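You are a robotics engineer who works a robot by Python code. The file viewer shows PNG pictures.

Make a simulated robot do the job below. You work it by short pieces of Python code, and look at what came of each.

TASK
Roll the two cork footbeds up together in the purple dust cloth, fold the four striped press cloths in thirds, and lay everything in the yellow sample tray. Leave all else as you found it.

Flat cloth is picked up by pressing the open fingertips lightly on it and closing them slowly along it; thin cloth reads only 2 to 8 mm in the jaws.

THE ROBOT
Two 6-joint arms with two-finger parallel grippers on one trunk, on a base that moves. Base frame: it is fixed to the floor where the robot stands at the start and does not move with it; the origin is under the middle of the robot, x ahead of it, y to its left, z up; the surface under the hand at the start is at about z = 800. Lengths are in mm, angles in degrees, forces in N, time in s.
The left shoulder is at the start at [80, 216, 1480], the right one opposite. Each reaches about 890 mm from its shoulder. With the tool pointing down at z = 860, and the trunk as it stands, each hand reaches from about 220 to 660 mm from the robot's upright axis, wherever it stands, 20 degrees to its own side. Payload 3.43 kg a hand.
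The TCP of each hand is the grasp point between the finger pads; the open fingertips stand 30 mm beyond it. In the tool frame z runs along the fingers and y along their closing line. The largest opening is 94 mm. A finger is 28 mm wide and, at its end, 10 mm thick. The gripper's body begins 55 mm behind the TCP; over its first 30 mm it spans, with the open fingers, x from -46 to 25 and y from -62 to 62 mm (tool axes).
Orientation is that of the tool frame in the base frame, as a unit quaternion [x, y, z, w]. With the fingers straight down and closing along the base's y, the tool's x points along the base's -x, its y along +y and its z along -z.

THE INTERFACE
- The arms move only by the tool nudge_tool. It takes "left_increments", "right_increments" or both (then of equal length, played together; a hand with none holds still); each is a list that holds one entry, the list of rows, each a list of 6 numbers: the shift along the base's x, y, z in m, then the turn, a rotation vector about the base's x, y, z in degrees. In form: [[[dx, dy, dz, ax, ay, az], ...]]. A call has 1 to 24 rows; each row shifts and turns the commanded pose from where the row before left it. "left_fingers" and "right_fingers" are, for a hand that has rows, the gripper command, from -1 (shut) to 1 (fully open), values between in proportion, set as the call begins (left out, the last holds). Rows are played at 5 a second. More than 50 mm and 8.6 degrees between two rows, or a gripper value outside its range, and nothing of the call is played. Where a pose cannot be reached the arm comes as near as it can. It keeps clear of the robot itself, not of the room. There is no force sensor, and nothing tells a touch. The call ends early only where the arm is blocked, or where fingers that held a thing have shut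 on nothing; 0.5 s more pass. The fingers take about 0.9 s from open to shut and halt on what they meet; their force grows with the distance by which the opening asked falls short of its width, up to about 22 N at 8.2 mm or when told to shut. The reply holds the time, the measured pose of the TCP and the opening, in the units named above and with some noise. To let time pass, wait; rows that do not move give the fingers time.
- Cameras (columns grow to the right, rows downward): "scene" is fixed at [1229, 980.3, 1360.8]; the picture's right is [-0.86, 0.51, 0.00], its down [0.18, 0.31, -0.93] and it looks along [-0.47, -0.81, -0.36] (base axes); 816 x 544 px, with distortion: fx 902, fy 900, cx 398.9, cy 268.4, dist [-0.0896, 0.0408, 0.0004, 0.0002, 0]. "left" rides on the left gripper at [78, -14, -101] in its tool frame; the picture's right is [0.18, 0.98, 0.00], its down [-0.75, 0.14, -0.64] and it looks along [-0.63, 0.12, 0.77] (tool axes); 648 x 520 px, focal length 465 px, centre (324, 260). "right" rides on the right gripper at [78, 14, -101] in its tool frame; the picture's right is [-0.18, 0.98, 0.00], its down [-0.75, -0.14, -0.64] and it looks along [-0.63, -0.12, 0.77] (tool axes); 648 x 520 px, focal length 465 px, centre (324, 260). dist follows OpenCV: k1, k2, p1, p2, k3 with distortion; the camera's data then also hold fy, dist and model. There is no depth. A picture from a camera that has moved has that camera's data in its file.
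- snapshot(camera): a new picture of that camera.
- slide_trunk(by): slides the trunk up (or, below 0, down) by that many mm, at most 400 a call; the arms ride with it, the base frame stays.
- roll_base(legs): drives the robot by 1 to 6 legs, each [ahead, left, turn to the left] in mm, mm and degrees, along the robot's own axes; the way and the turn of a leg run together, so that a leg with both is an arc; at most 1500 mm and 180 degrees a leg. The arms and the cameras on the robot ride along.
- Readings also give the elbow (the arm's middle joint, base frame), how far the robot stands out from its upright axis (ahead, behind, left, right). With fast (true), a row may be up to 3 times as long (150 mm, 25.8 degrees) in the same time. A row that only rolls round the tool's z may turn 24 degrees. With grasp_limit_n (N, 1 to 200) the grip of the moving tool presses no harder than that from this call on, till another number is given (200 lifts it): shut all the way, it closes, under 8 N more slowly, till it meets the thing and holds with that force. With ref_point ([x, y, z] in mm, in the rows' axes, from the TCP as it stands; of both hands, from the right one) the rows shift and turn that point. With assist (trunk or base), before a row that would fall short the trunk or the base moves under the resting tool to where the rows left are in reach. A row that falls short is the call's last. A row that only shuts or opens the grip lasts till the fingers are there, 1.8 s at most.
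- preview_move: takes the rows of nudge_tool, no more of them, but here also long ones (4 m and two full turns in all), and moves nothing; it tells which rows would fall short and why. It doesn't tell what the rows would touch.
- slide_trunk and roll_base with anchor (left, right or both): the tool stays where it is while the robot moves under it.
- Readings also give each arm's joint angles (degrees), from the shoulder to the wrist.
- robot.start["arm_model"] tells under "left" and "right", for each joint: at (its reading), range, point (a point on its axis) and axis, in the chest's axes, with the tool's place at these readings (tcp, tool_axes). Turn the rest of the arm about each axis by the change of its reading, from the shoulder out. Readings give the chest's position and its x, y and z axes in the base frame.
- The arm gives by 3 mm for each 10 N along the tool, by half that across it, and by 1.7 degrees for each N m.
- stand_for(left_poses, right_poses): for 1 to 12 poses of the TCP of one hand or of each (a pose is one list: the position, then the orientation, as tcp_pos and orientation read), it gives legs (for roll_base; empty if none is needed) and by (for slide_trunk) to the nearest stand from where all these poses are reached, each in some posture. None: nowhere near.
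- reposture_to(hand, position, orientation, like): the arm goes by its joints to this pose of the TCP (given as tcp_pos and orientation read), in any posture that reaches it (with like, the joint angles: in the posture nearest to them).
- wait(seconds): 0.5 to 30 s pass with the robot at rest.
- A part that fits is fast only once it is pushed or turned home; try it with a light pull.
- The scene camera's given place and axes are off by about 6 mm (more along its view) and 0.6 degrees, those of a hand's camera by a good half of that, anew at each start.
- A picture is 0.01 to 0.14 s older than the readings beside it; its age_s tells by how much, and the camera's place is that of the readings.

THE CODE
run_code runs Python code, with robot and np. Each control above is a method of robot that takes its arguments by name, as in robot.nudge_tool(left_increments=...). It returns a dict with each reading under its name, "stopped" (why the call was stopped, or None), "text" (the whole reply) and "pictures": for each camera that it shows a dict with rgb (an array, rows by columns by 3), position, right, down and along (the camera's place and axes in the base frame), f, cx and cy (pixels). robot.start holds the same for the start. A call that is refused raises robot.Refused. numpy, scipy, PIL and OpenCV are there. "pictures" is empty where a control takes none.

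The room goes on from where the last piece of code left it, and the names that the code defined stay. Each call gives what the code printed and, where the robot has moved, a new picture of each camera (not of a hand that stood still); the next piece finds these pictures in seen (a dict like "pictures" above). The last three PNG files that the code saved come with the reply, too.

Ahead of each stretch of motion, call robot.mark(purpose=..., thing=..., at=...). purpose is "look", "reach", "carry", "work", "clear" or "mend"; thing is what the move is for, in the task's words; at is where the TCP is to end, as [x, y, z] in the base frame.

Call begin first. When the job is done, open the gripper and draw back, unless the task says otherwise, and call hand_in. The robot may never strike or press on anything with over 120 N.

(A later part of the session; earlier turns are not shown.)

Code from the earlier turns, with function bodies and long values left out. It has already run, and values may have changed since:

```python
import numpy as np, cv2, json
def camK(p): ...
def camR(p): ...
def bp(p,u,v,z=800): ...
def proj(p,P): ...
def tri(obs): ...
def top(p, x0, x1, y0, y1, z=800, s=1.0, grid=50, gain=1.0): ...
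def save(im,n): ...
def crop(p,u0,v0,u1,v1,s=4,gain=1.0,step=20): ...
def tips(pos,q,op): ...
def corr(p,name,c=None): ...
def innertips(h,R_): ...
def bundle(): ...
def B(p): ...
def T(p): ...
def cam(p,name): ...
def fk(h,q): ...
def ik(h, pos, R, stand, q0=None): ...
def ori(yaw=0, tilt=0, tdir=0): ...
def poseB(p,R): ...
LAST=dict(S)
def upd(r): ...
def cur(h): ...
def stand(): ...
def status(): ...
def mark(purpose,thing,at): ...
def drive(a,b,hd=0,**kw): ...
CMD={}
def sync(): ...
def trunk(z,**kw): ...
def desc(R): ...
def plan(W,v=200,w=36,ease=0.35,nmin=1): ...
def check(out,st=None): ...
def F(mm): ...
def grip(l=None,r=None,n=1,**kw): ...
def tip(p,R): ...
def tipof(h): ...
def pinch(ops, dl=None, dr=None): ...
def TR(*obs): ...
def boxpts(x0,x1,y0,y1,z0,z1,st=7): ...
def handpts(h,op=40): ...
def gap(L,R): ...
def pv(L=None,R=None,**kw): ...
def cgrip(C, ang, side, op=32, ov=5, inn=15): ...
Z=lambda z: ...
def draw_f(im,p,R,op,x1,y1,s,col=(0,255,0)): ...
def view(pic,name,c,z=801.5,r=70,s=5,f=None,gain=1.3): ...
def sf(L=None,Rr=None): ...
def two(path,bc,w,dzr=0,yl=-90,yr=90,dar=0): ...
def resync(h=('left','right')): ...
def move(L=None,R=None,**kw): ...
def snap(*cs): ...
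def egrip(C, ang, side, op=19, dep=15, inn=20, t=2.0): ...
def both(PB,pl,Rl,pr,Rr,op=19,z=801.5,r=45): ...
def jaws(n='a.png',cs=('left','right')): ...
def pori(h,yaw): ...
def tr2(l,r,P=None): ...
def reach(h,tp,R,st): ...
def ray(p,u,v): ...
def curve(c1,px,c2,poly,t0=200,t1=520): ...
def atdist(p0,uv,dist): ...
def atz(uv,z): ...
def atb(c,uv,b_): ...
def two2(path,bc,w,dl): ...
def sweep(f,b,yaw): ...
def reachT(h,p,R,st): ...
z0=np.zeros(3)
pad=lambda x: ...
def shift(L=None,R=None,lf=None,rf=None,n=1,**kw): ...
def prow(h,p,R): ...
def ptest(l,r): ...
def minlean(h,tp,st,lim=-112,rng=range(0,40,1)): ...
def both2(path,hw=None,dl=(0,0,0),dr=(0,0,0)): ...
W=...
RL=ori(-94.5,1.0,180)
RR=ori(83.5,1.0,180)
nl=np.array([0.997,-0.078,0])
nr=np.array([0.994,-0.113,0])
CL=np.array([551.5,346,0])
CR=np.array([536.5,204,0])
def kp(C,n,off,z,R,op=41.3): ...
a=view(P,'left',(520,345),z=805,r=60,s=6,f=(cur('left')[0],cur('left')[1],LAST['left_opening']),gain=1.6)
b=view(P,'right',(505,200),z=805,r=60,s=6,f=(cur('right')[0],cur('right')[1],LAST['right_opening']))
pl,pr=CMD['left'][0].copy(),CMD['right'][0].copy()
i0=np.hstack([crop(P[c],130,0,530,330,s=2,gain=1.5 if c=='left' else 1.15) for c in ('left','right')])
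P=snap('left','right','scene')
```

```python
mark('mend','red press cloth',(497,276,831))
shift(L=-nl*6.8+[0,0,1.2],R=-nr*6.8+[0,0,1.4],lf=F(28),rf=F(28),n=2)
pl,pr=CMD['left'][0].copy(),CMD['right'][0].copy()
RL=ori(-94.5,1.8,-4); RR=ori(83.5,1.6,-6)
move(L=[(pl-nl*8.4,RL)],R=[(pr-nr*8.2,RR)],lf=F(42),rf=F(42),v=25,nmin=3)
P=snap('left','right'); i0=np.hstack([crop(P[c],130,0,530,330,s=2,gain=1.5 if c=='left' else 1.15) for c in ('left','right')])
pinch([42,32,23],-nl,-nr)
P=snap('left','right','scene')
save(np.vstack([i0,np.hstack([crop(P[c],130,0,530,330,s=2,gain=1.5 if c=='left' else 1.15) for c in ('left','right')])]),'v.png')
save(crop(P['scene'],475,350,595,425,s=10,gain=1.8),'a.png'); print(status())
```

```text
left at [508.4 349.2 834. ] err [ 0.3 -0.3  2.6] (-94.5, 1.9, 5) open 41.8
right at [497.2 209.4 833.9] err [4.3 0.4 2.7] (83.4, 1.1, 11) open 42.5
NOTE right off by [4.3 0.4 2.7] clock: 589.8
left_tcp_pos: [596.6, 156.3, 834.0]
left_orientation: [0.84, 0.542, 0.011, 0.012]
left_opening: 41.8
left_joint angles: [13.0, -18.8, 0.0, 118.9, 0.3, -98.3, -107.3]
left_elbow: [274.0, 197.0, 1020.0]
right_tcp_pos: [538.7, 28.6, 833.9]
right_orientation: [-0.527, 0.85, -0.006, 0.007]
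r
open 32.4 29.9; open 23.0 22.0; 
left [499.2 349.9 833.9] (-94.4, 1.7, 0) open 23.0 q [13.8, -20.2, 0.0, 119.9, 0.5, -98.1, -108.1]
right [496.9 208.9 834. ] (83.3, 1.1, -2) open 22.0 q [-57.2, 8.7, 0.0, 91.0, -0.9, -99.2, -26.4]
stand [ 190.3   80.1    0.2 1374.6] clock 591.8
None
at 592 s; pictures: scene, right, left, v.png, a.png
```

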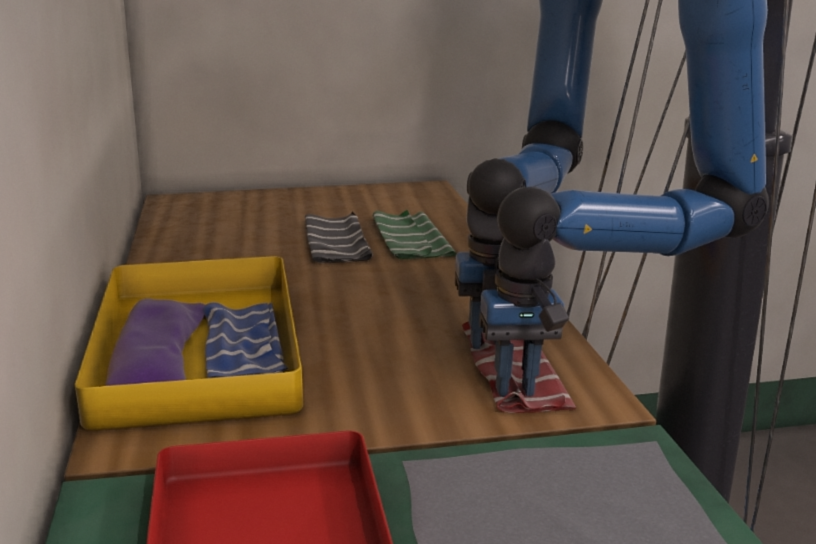

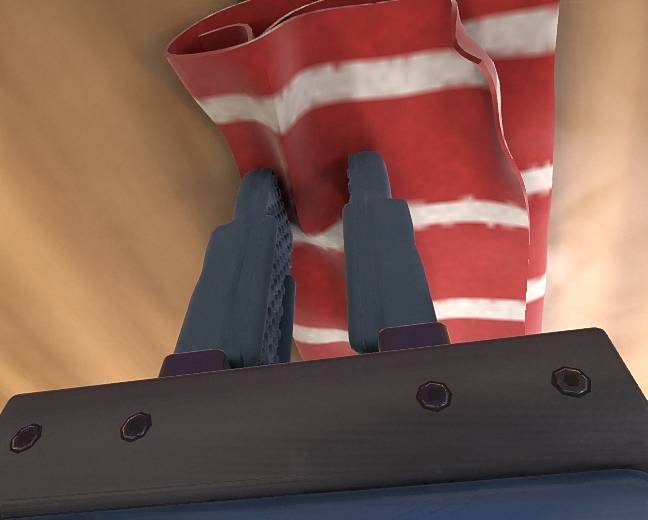

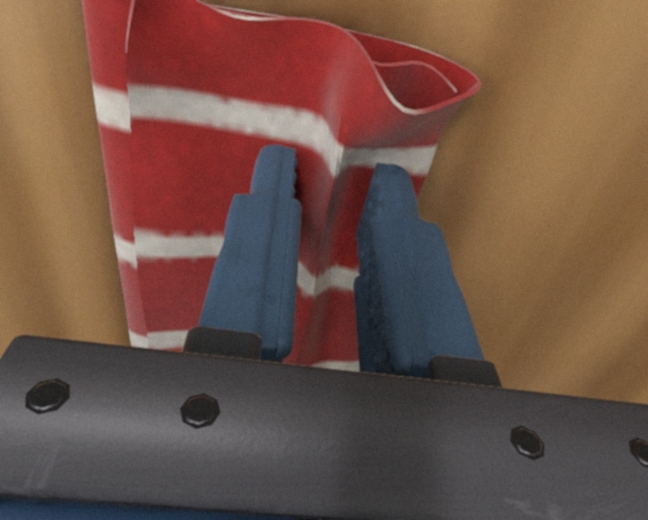

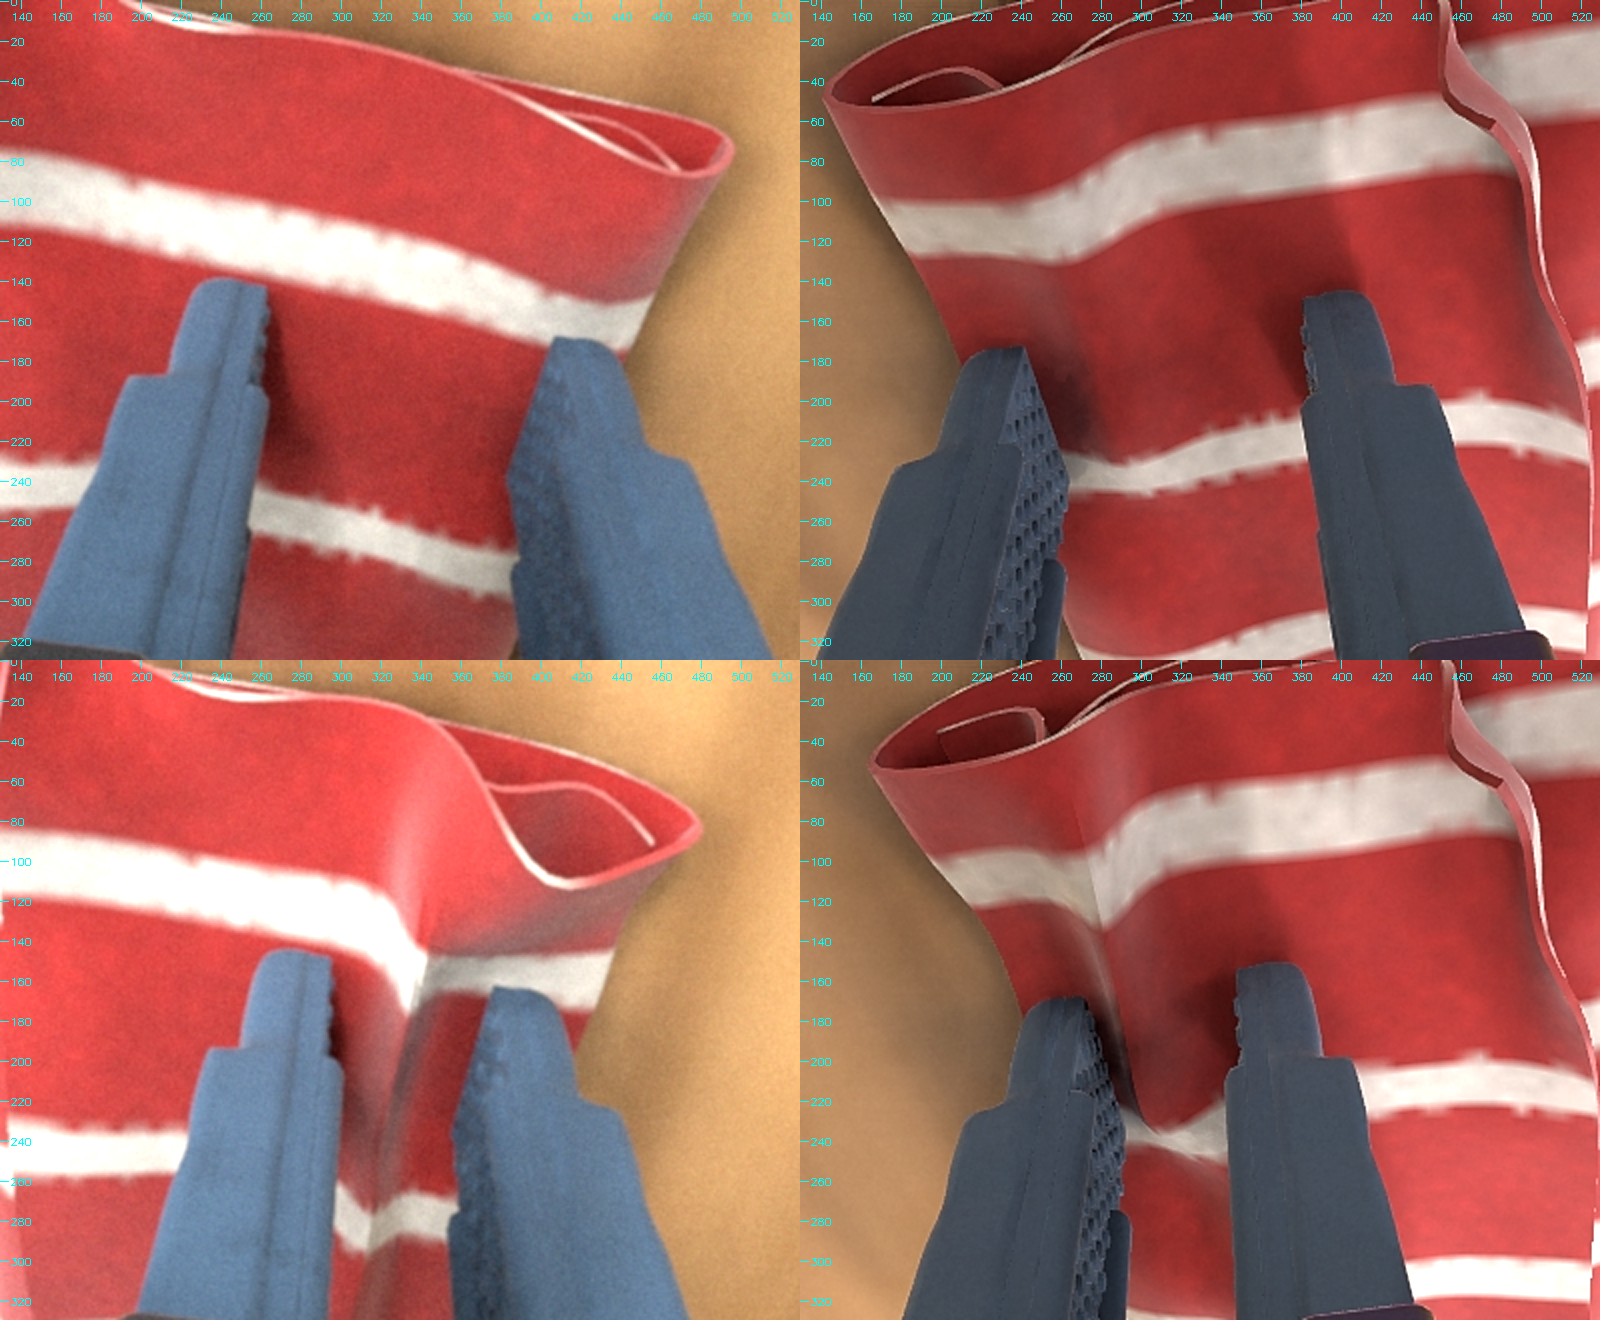

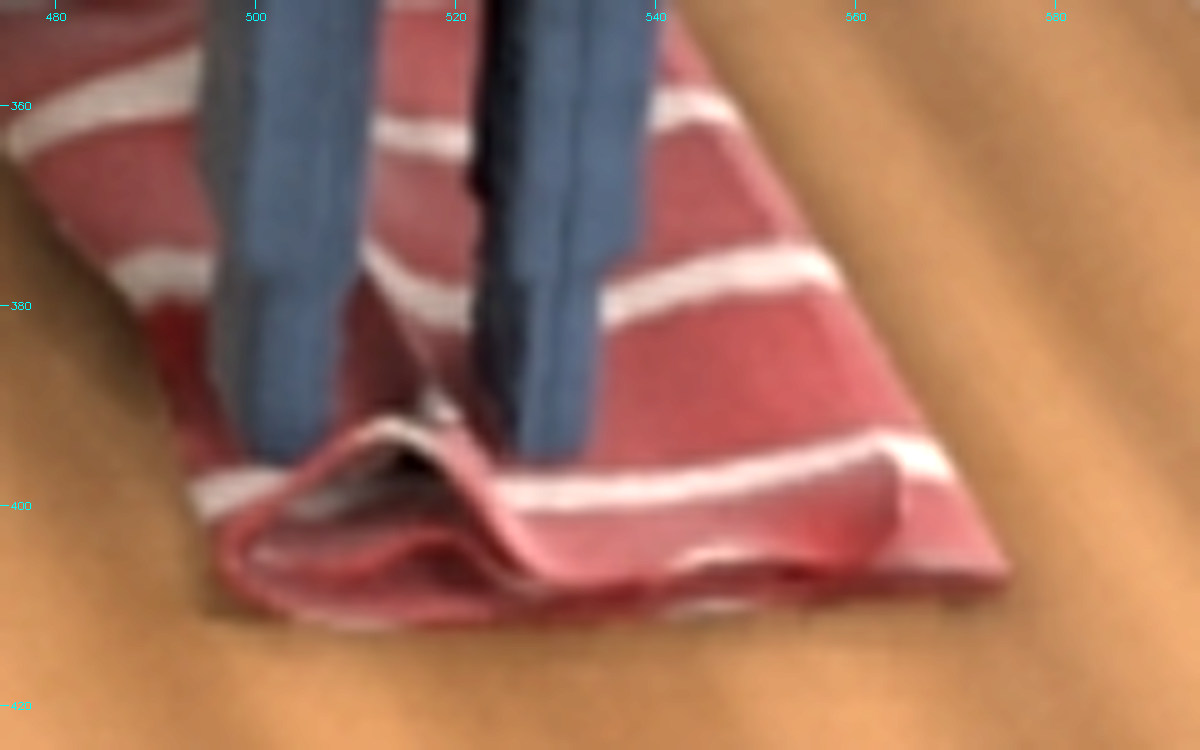

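```python
print(LAST['text'][:1000])
print(CMD['right'][0],cur('right')[0])
for da in (-4,-10,5):
    print(da,robot.preview_move(right_increments=[[list(B(np.array([da*1.,0,0]))/1000)+[0,0,0]]])['text'][:300])
```

```text
clock: 591.8
left_tcp_pos: [588.2, 160.1, 833.9]
left_orientation: [0.84, 0.543, 0.009, 0.012]
left_opening: 23.0
left_joint angles: [13.8, -20.2, 0.0, 119.9, 0.5, -98.1, -108.1]
left_elbow: [265.0, 196.0, 1022.0]
right_tcp_pos: [538.3, 28.2, 834.0]
right_orientation: [-0.526, 0.85, -0.008, 0.006]
right_opening: 22.0
right_joint angles: [-57.2, 8.7, 0.0, 91.0, -0.9, -99.2, -26.4]
right_elbow: [281.0, -163.0, 1022.0]
left joints allow a turn about the tool's z of: [60.0, -280.0]
right joints allow a turn about the tool's z of: [190.0, 0.0]
trunk travel left (down, up): [-707.0, 133.0]
robot x, y, heading: [208.0, 12.7, -19.6]
stands out: [360.0, 380.0, 380.0, 340.0]
chest position: [206.2, 10.9, 1374.6]
chest axes: [[0.9404, -0.3401, 0.0], [0.3401, 0.9404, 0.0004], [-0.0002, -0.0003, 1.0]]
[483.44697219 210.0907     831.19543085] [496.92370858 208.87546015 834.        ]
-4 right hand would fall short: row 1 (row 1: the arm would meet the robot's body; short by 4.0 mm and 0.0 degrees; no clear posture reaches the last pose from here; it does with the base 0.0 mm ahead and 100.0 to the left; it does with the tool turned by [-5.0, 14.0, 0.0] degrees about the base axes; 
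-10 right hand would fall short: row 1 (row 1: the arm would meet the robot's body; short by 10.0 mm and 0.0 degrees; no clear posture reaches the last pose from here; it does with the base 0.0 mm ahead and 100.0 to the left; it does with the tool turned by [-5.0, 14.0, 0.0] degrees about the base axes;
5 every row is in reach
at 592 s; pictures: scene
```

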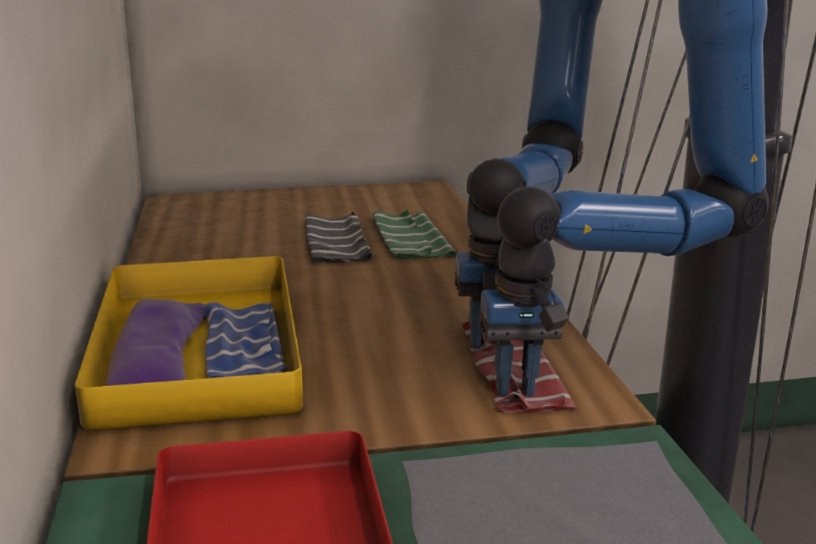

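```python
CMD['right']=(np.array([496.9,208.9,831.2]),ori(83.4,1.2,0))
pinch([23,14],-nl,z0)
P=snap('left','right'); i0=np.hstack([crop(P[c],130,0,530,330,s=2,gain=1.5 if c=='left' else 1.15) for c in ('left','right')])
shift(L=-nl*4.5,R=z0,lf=-1,rf=-1,n=4)
P=snap('left','right','scene')
save(np.vstack([i0,np.hstack([crop(P[c],130,0,530,330,s=2,gain=1.5 if c=='left' else 1.15) for c in ('left','right')])]),'v.png')
save(crop(P['scene'],475,350,595,425,s=10,gain=1.8),'a.png'); print(status())
```

```text
open 13.7 13.3; 
left [489.6 350.8 833.2] (-94.5, 1.7, 5) open 2.2 q [14.4, -21.7, 0.0, 120.8, 0.3, -97.4, -108.8]
right [497.1 210.  834.8] (83.9, 0.9, 29) open 7.9 q [-57.0, 8.7, 0.0, 91.1, -0.4, -99.1, -27.0]
stand [ 190.2   80.1    0.2 1374.6] clock 593.9
None
at 594 s; pictures: scene, right, left, v.png, a.png
```

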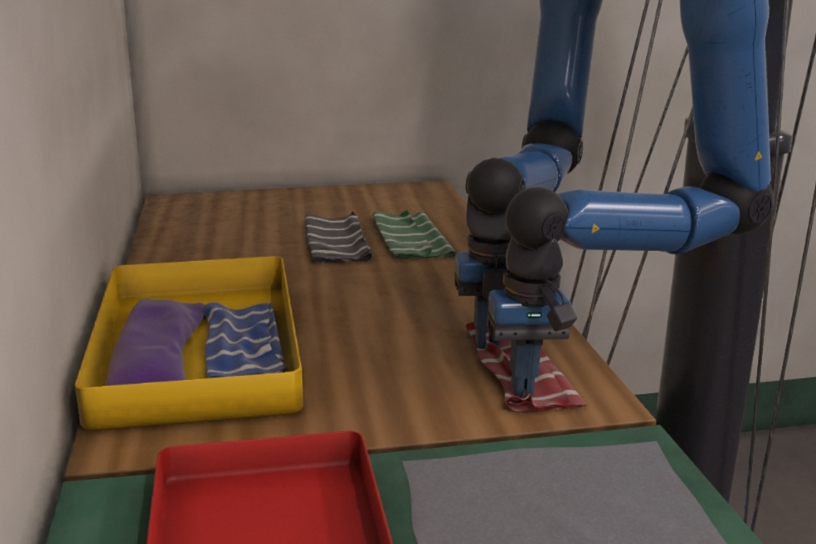

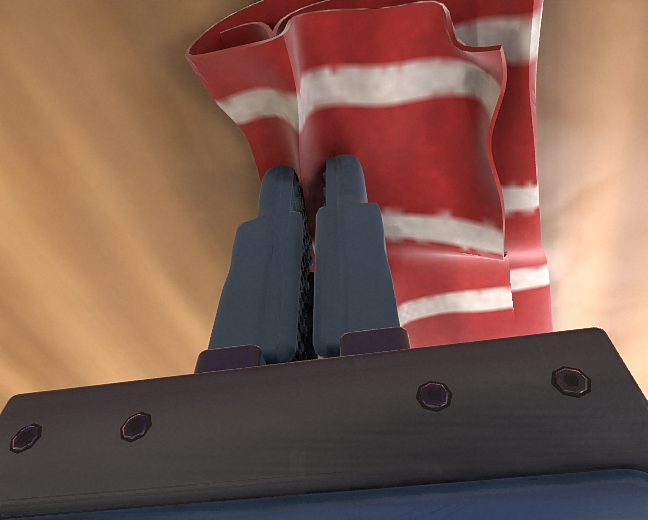

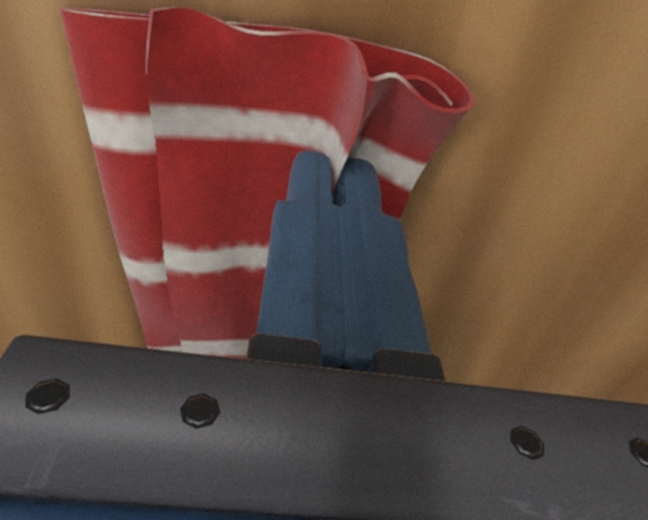

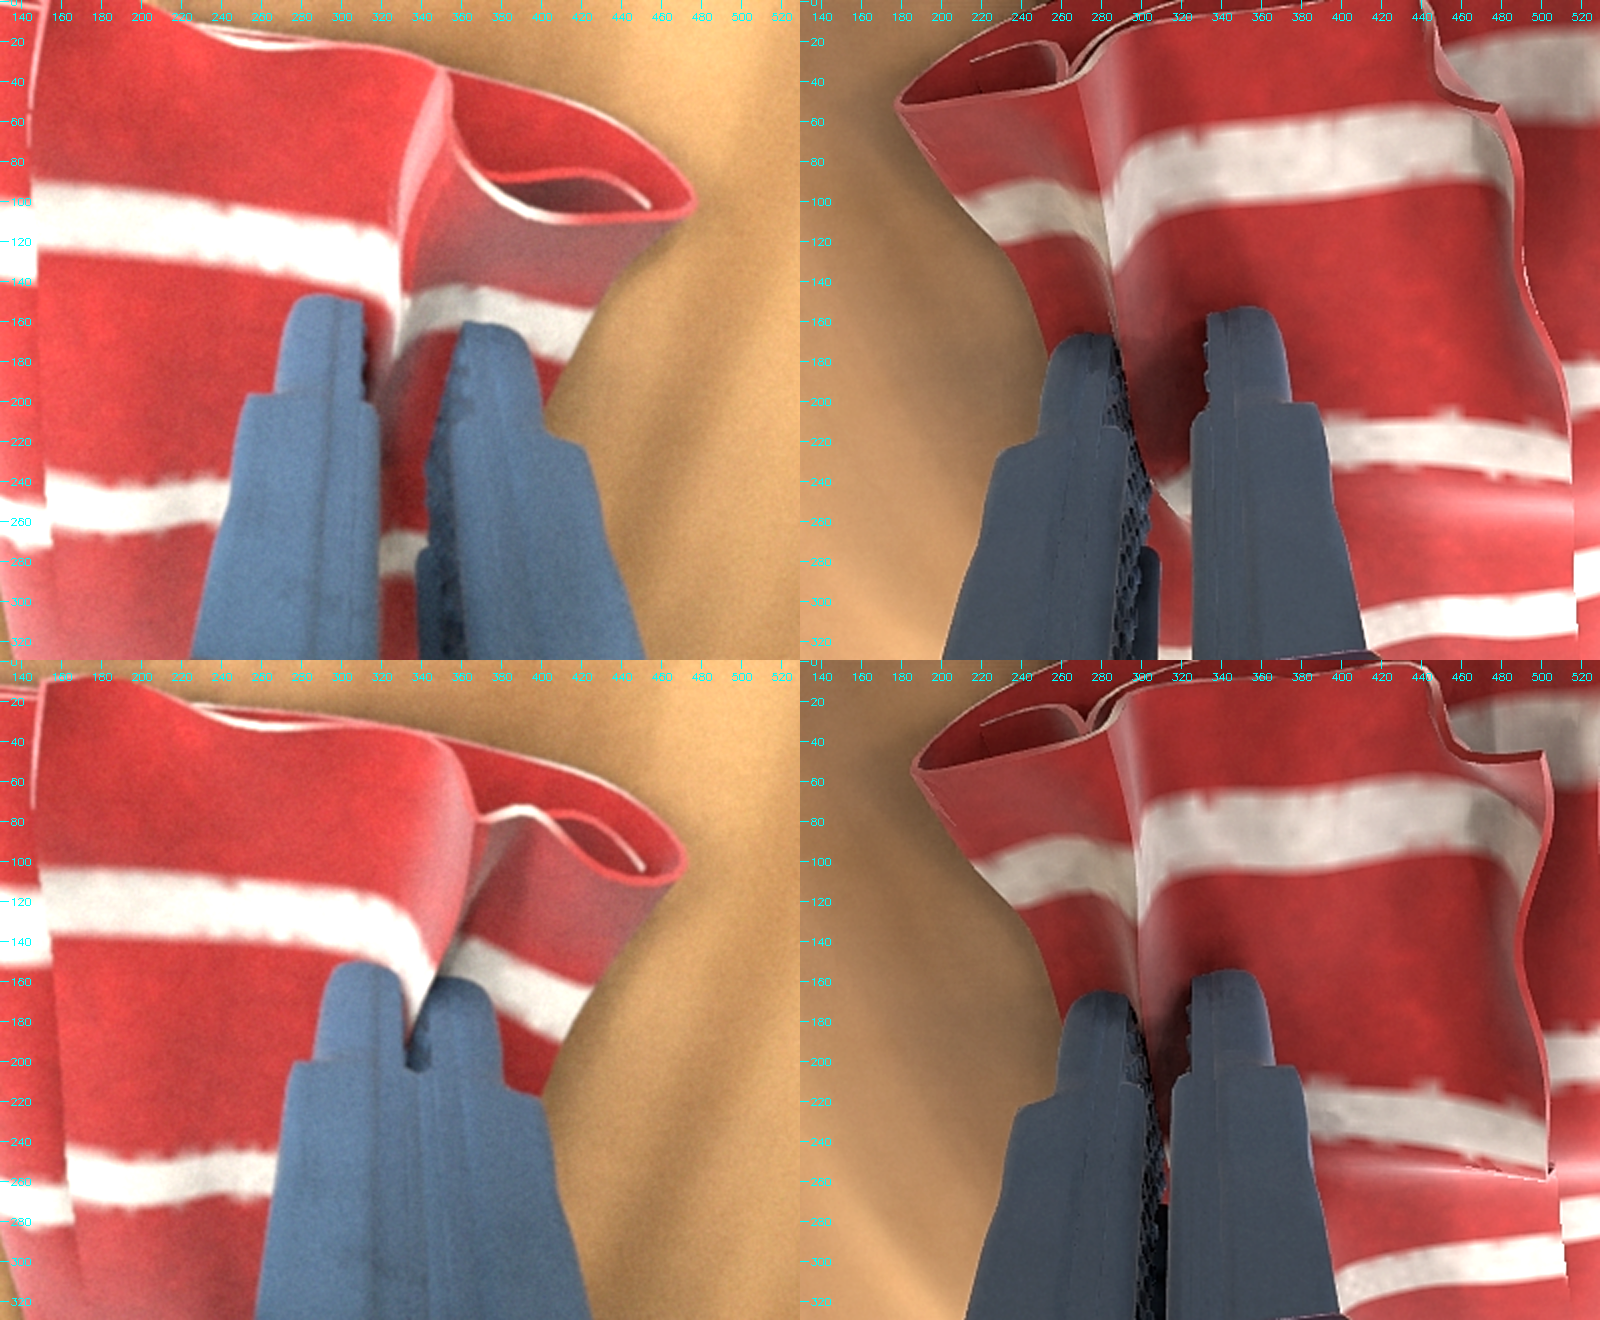

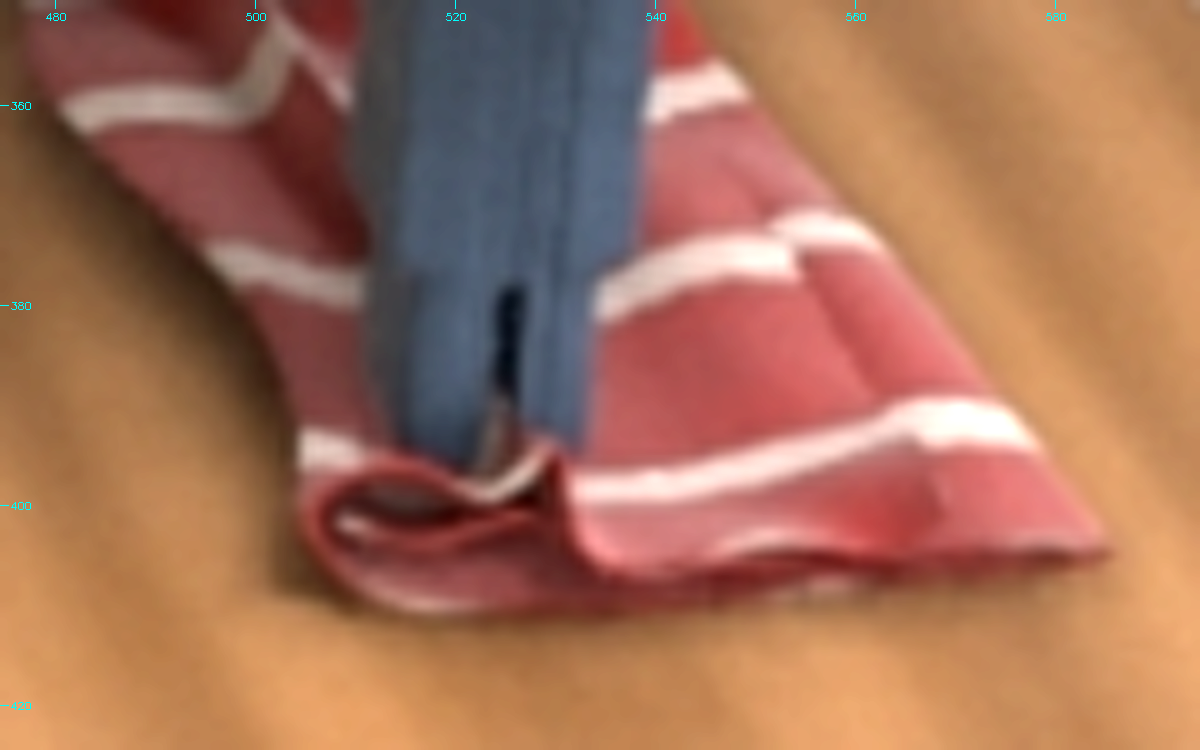

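```python
mark('carry','red press cloth',(865,145,842))
pl,pr=CMD['left'][0].copy(),CMD['right'][0].copy()
RL=ori(-92,1,0); RR=ori(87,1,0)
move(L=[(pl+[2,0,14],None),(pl+[25,-3,22],RL),((572,338,853),RL)],R=[(pr+[2,0,14],None),(pr+[20,-3,22],RR),((570,196,853),RR)],v=[40,60,80])
P=snap('left','right','scene')
save(crop(P['scene'],410,320,560,425,s=8,gain=1.8),'a.png')
ims=[top(cam(P[c],c),420,620,120,420,z=804,s=3,grid=20,gain=g) for c,g in (('left',1.5),('right',1.2))]
save(np.vstack(ims[:2]),'v.png')
```

```text
left at [570.9 337.9 852.7] err [-1.1 -0.1 -0.3] (-92.1, 0.8, 20) open 2.2
right at [569.6 196.2 854.1] err [-0.4  0.2  1.1] (87.1, 0.4, -3) open 4.7
at 597 s; pictures: scene, right, left, a.png, v.png
```

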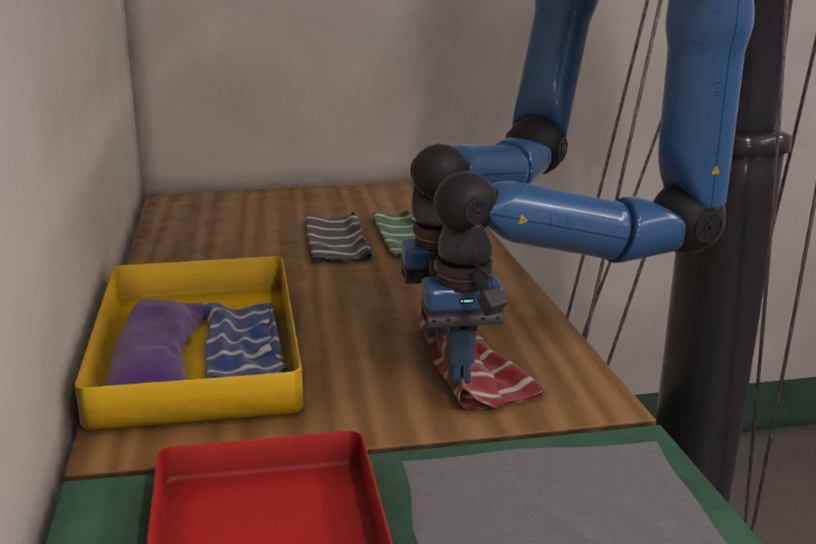

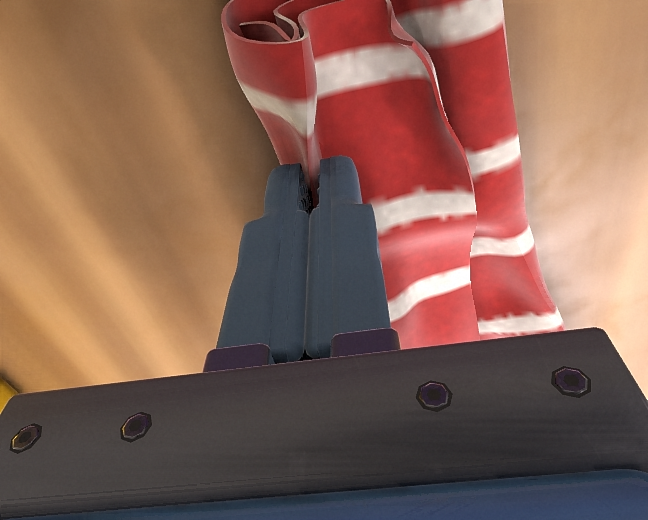

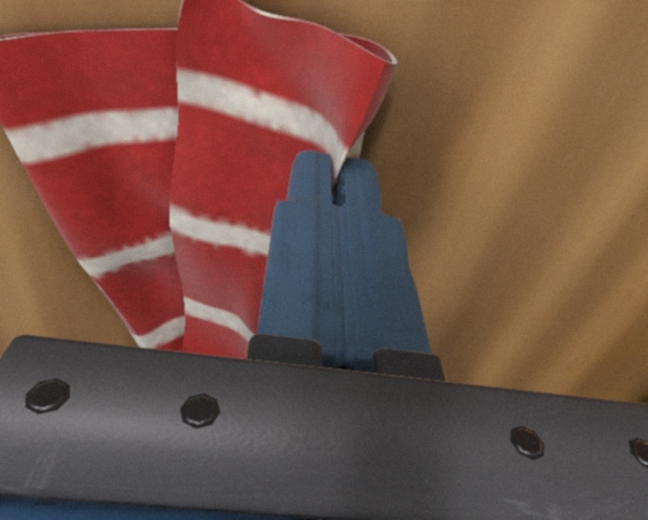

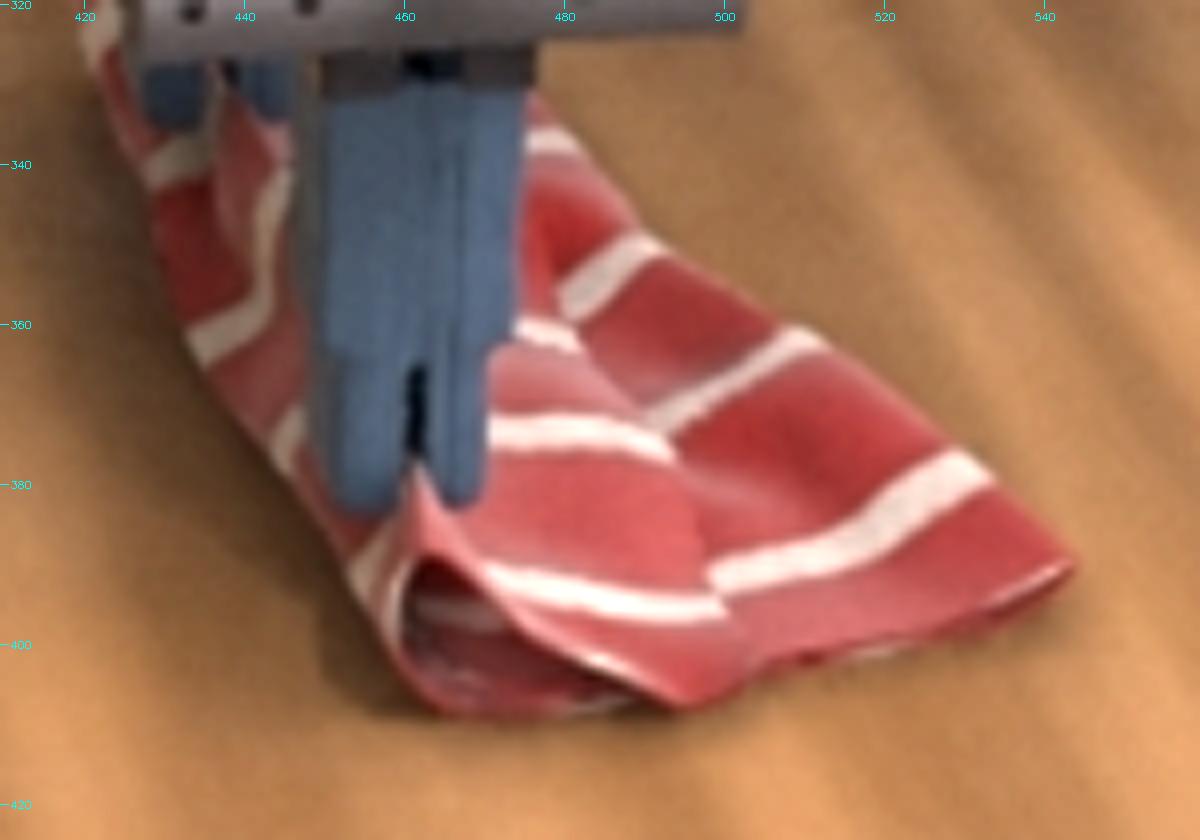

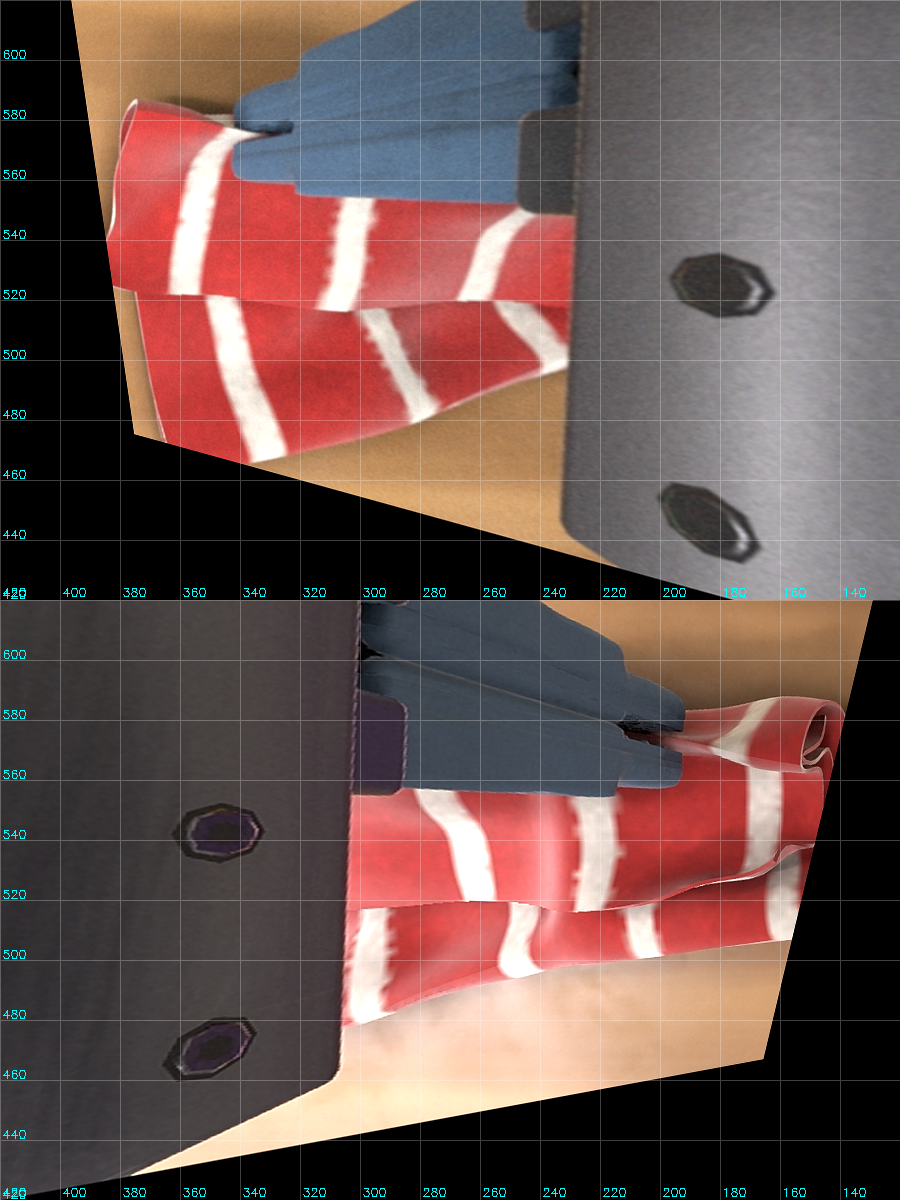

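```python
P=snap(); status()
save(P['scene']['rgb'],'a.png')
save(np.hstack([np.clip(P['left']['rgb']*1.4,0,255).astype(np.uint8),P['right']['rgb']]),'b.png')
sc=cam(P['scene'],'scene')
save(top(sc,420,1050,-450,450,z=803,s=1.4,grid=50,gain=1.2),'c.png')
```

```text
left [570.9 337.9 852.7] (-92.1, 0.8, 20) open 2.2 q [7.9, -8.4, 0.0, 113.5, -0.2, -104.3, -100.0]
right [569.6 196.2 854.1] (87.1, 0.4, -3) open 4.7 q [-48.1, 14.6, 0.0, 86.7, -0.4, -101.1, -39.1]
stand [ 190.5   80.7    0.2 1374.6] clock 596.4
at 597 s; pictures: a.png, b.png, c.png
```

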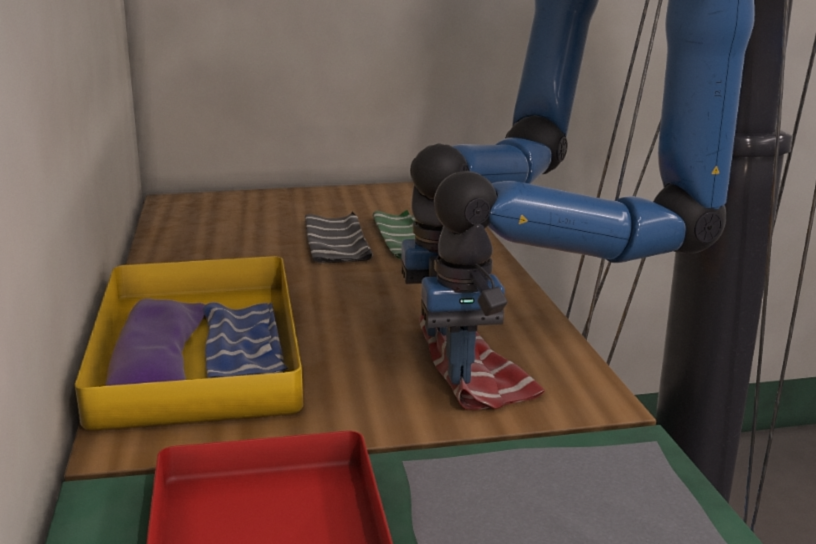

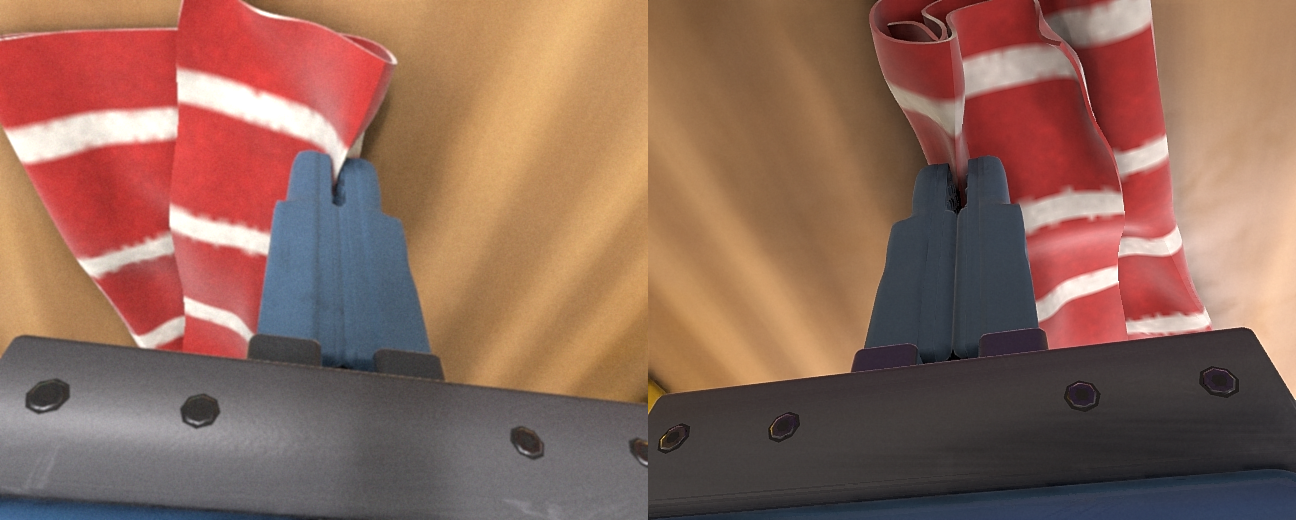

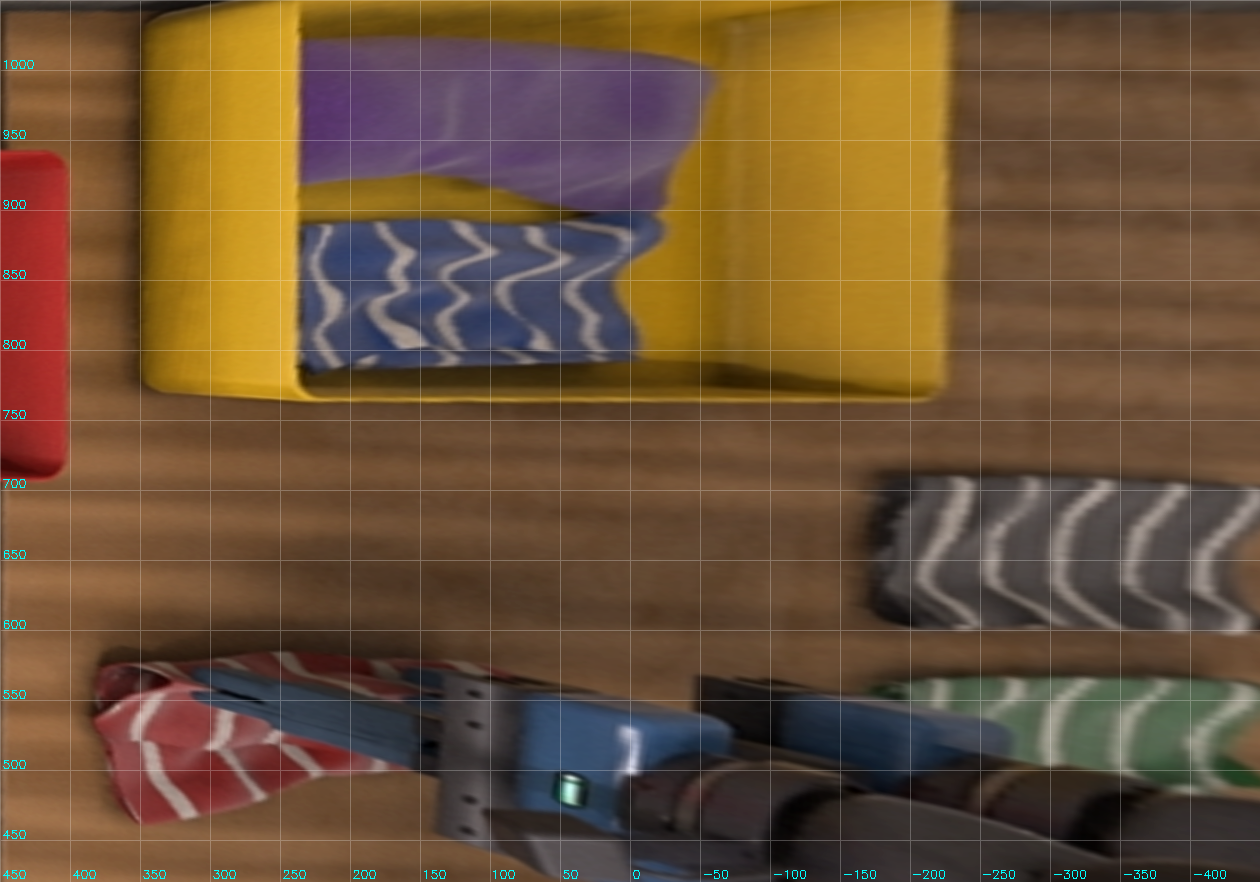

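```python
acc=np.mean([robot.snapshot(camera='scene')['pictures']['scene']['rgb'].astype(float) for i in range(6)],0)
S=dict(P['scene']); S['rgb']=acc.astype(np.uint8)
save(crop(S,420,330,560,430,s=9,gain=1.7,step=10),'a.png')
save(crop(P['left'],0,0,440,360,s=3,gain=1.4),'b.png')
save(crop(P['right'],200,0,600,360,s=3,gain=1.2),'c.png')
sc=cam(S,'scene')
for q in [(571,337,823),(571,390,801),(550,390,803),(520,390,803),(465,370,803)]: print(q,proj(sc,np.array([q],float)).round(1))
```

```text
(571, 337, 823) [[459.1 378.9]]
(571, 390, 801) [[469.  414.6]]
(550, 390, 803) [[485.6 411.6]]
(520, 390, 803) [[509.1 409.3]]
(465, 370, 803) [[546.2 397.5]]
at 597 s; pictures: a.png, b.png, c.png
```

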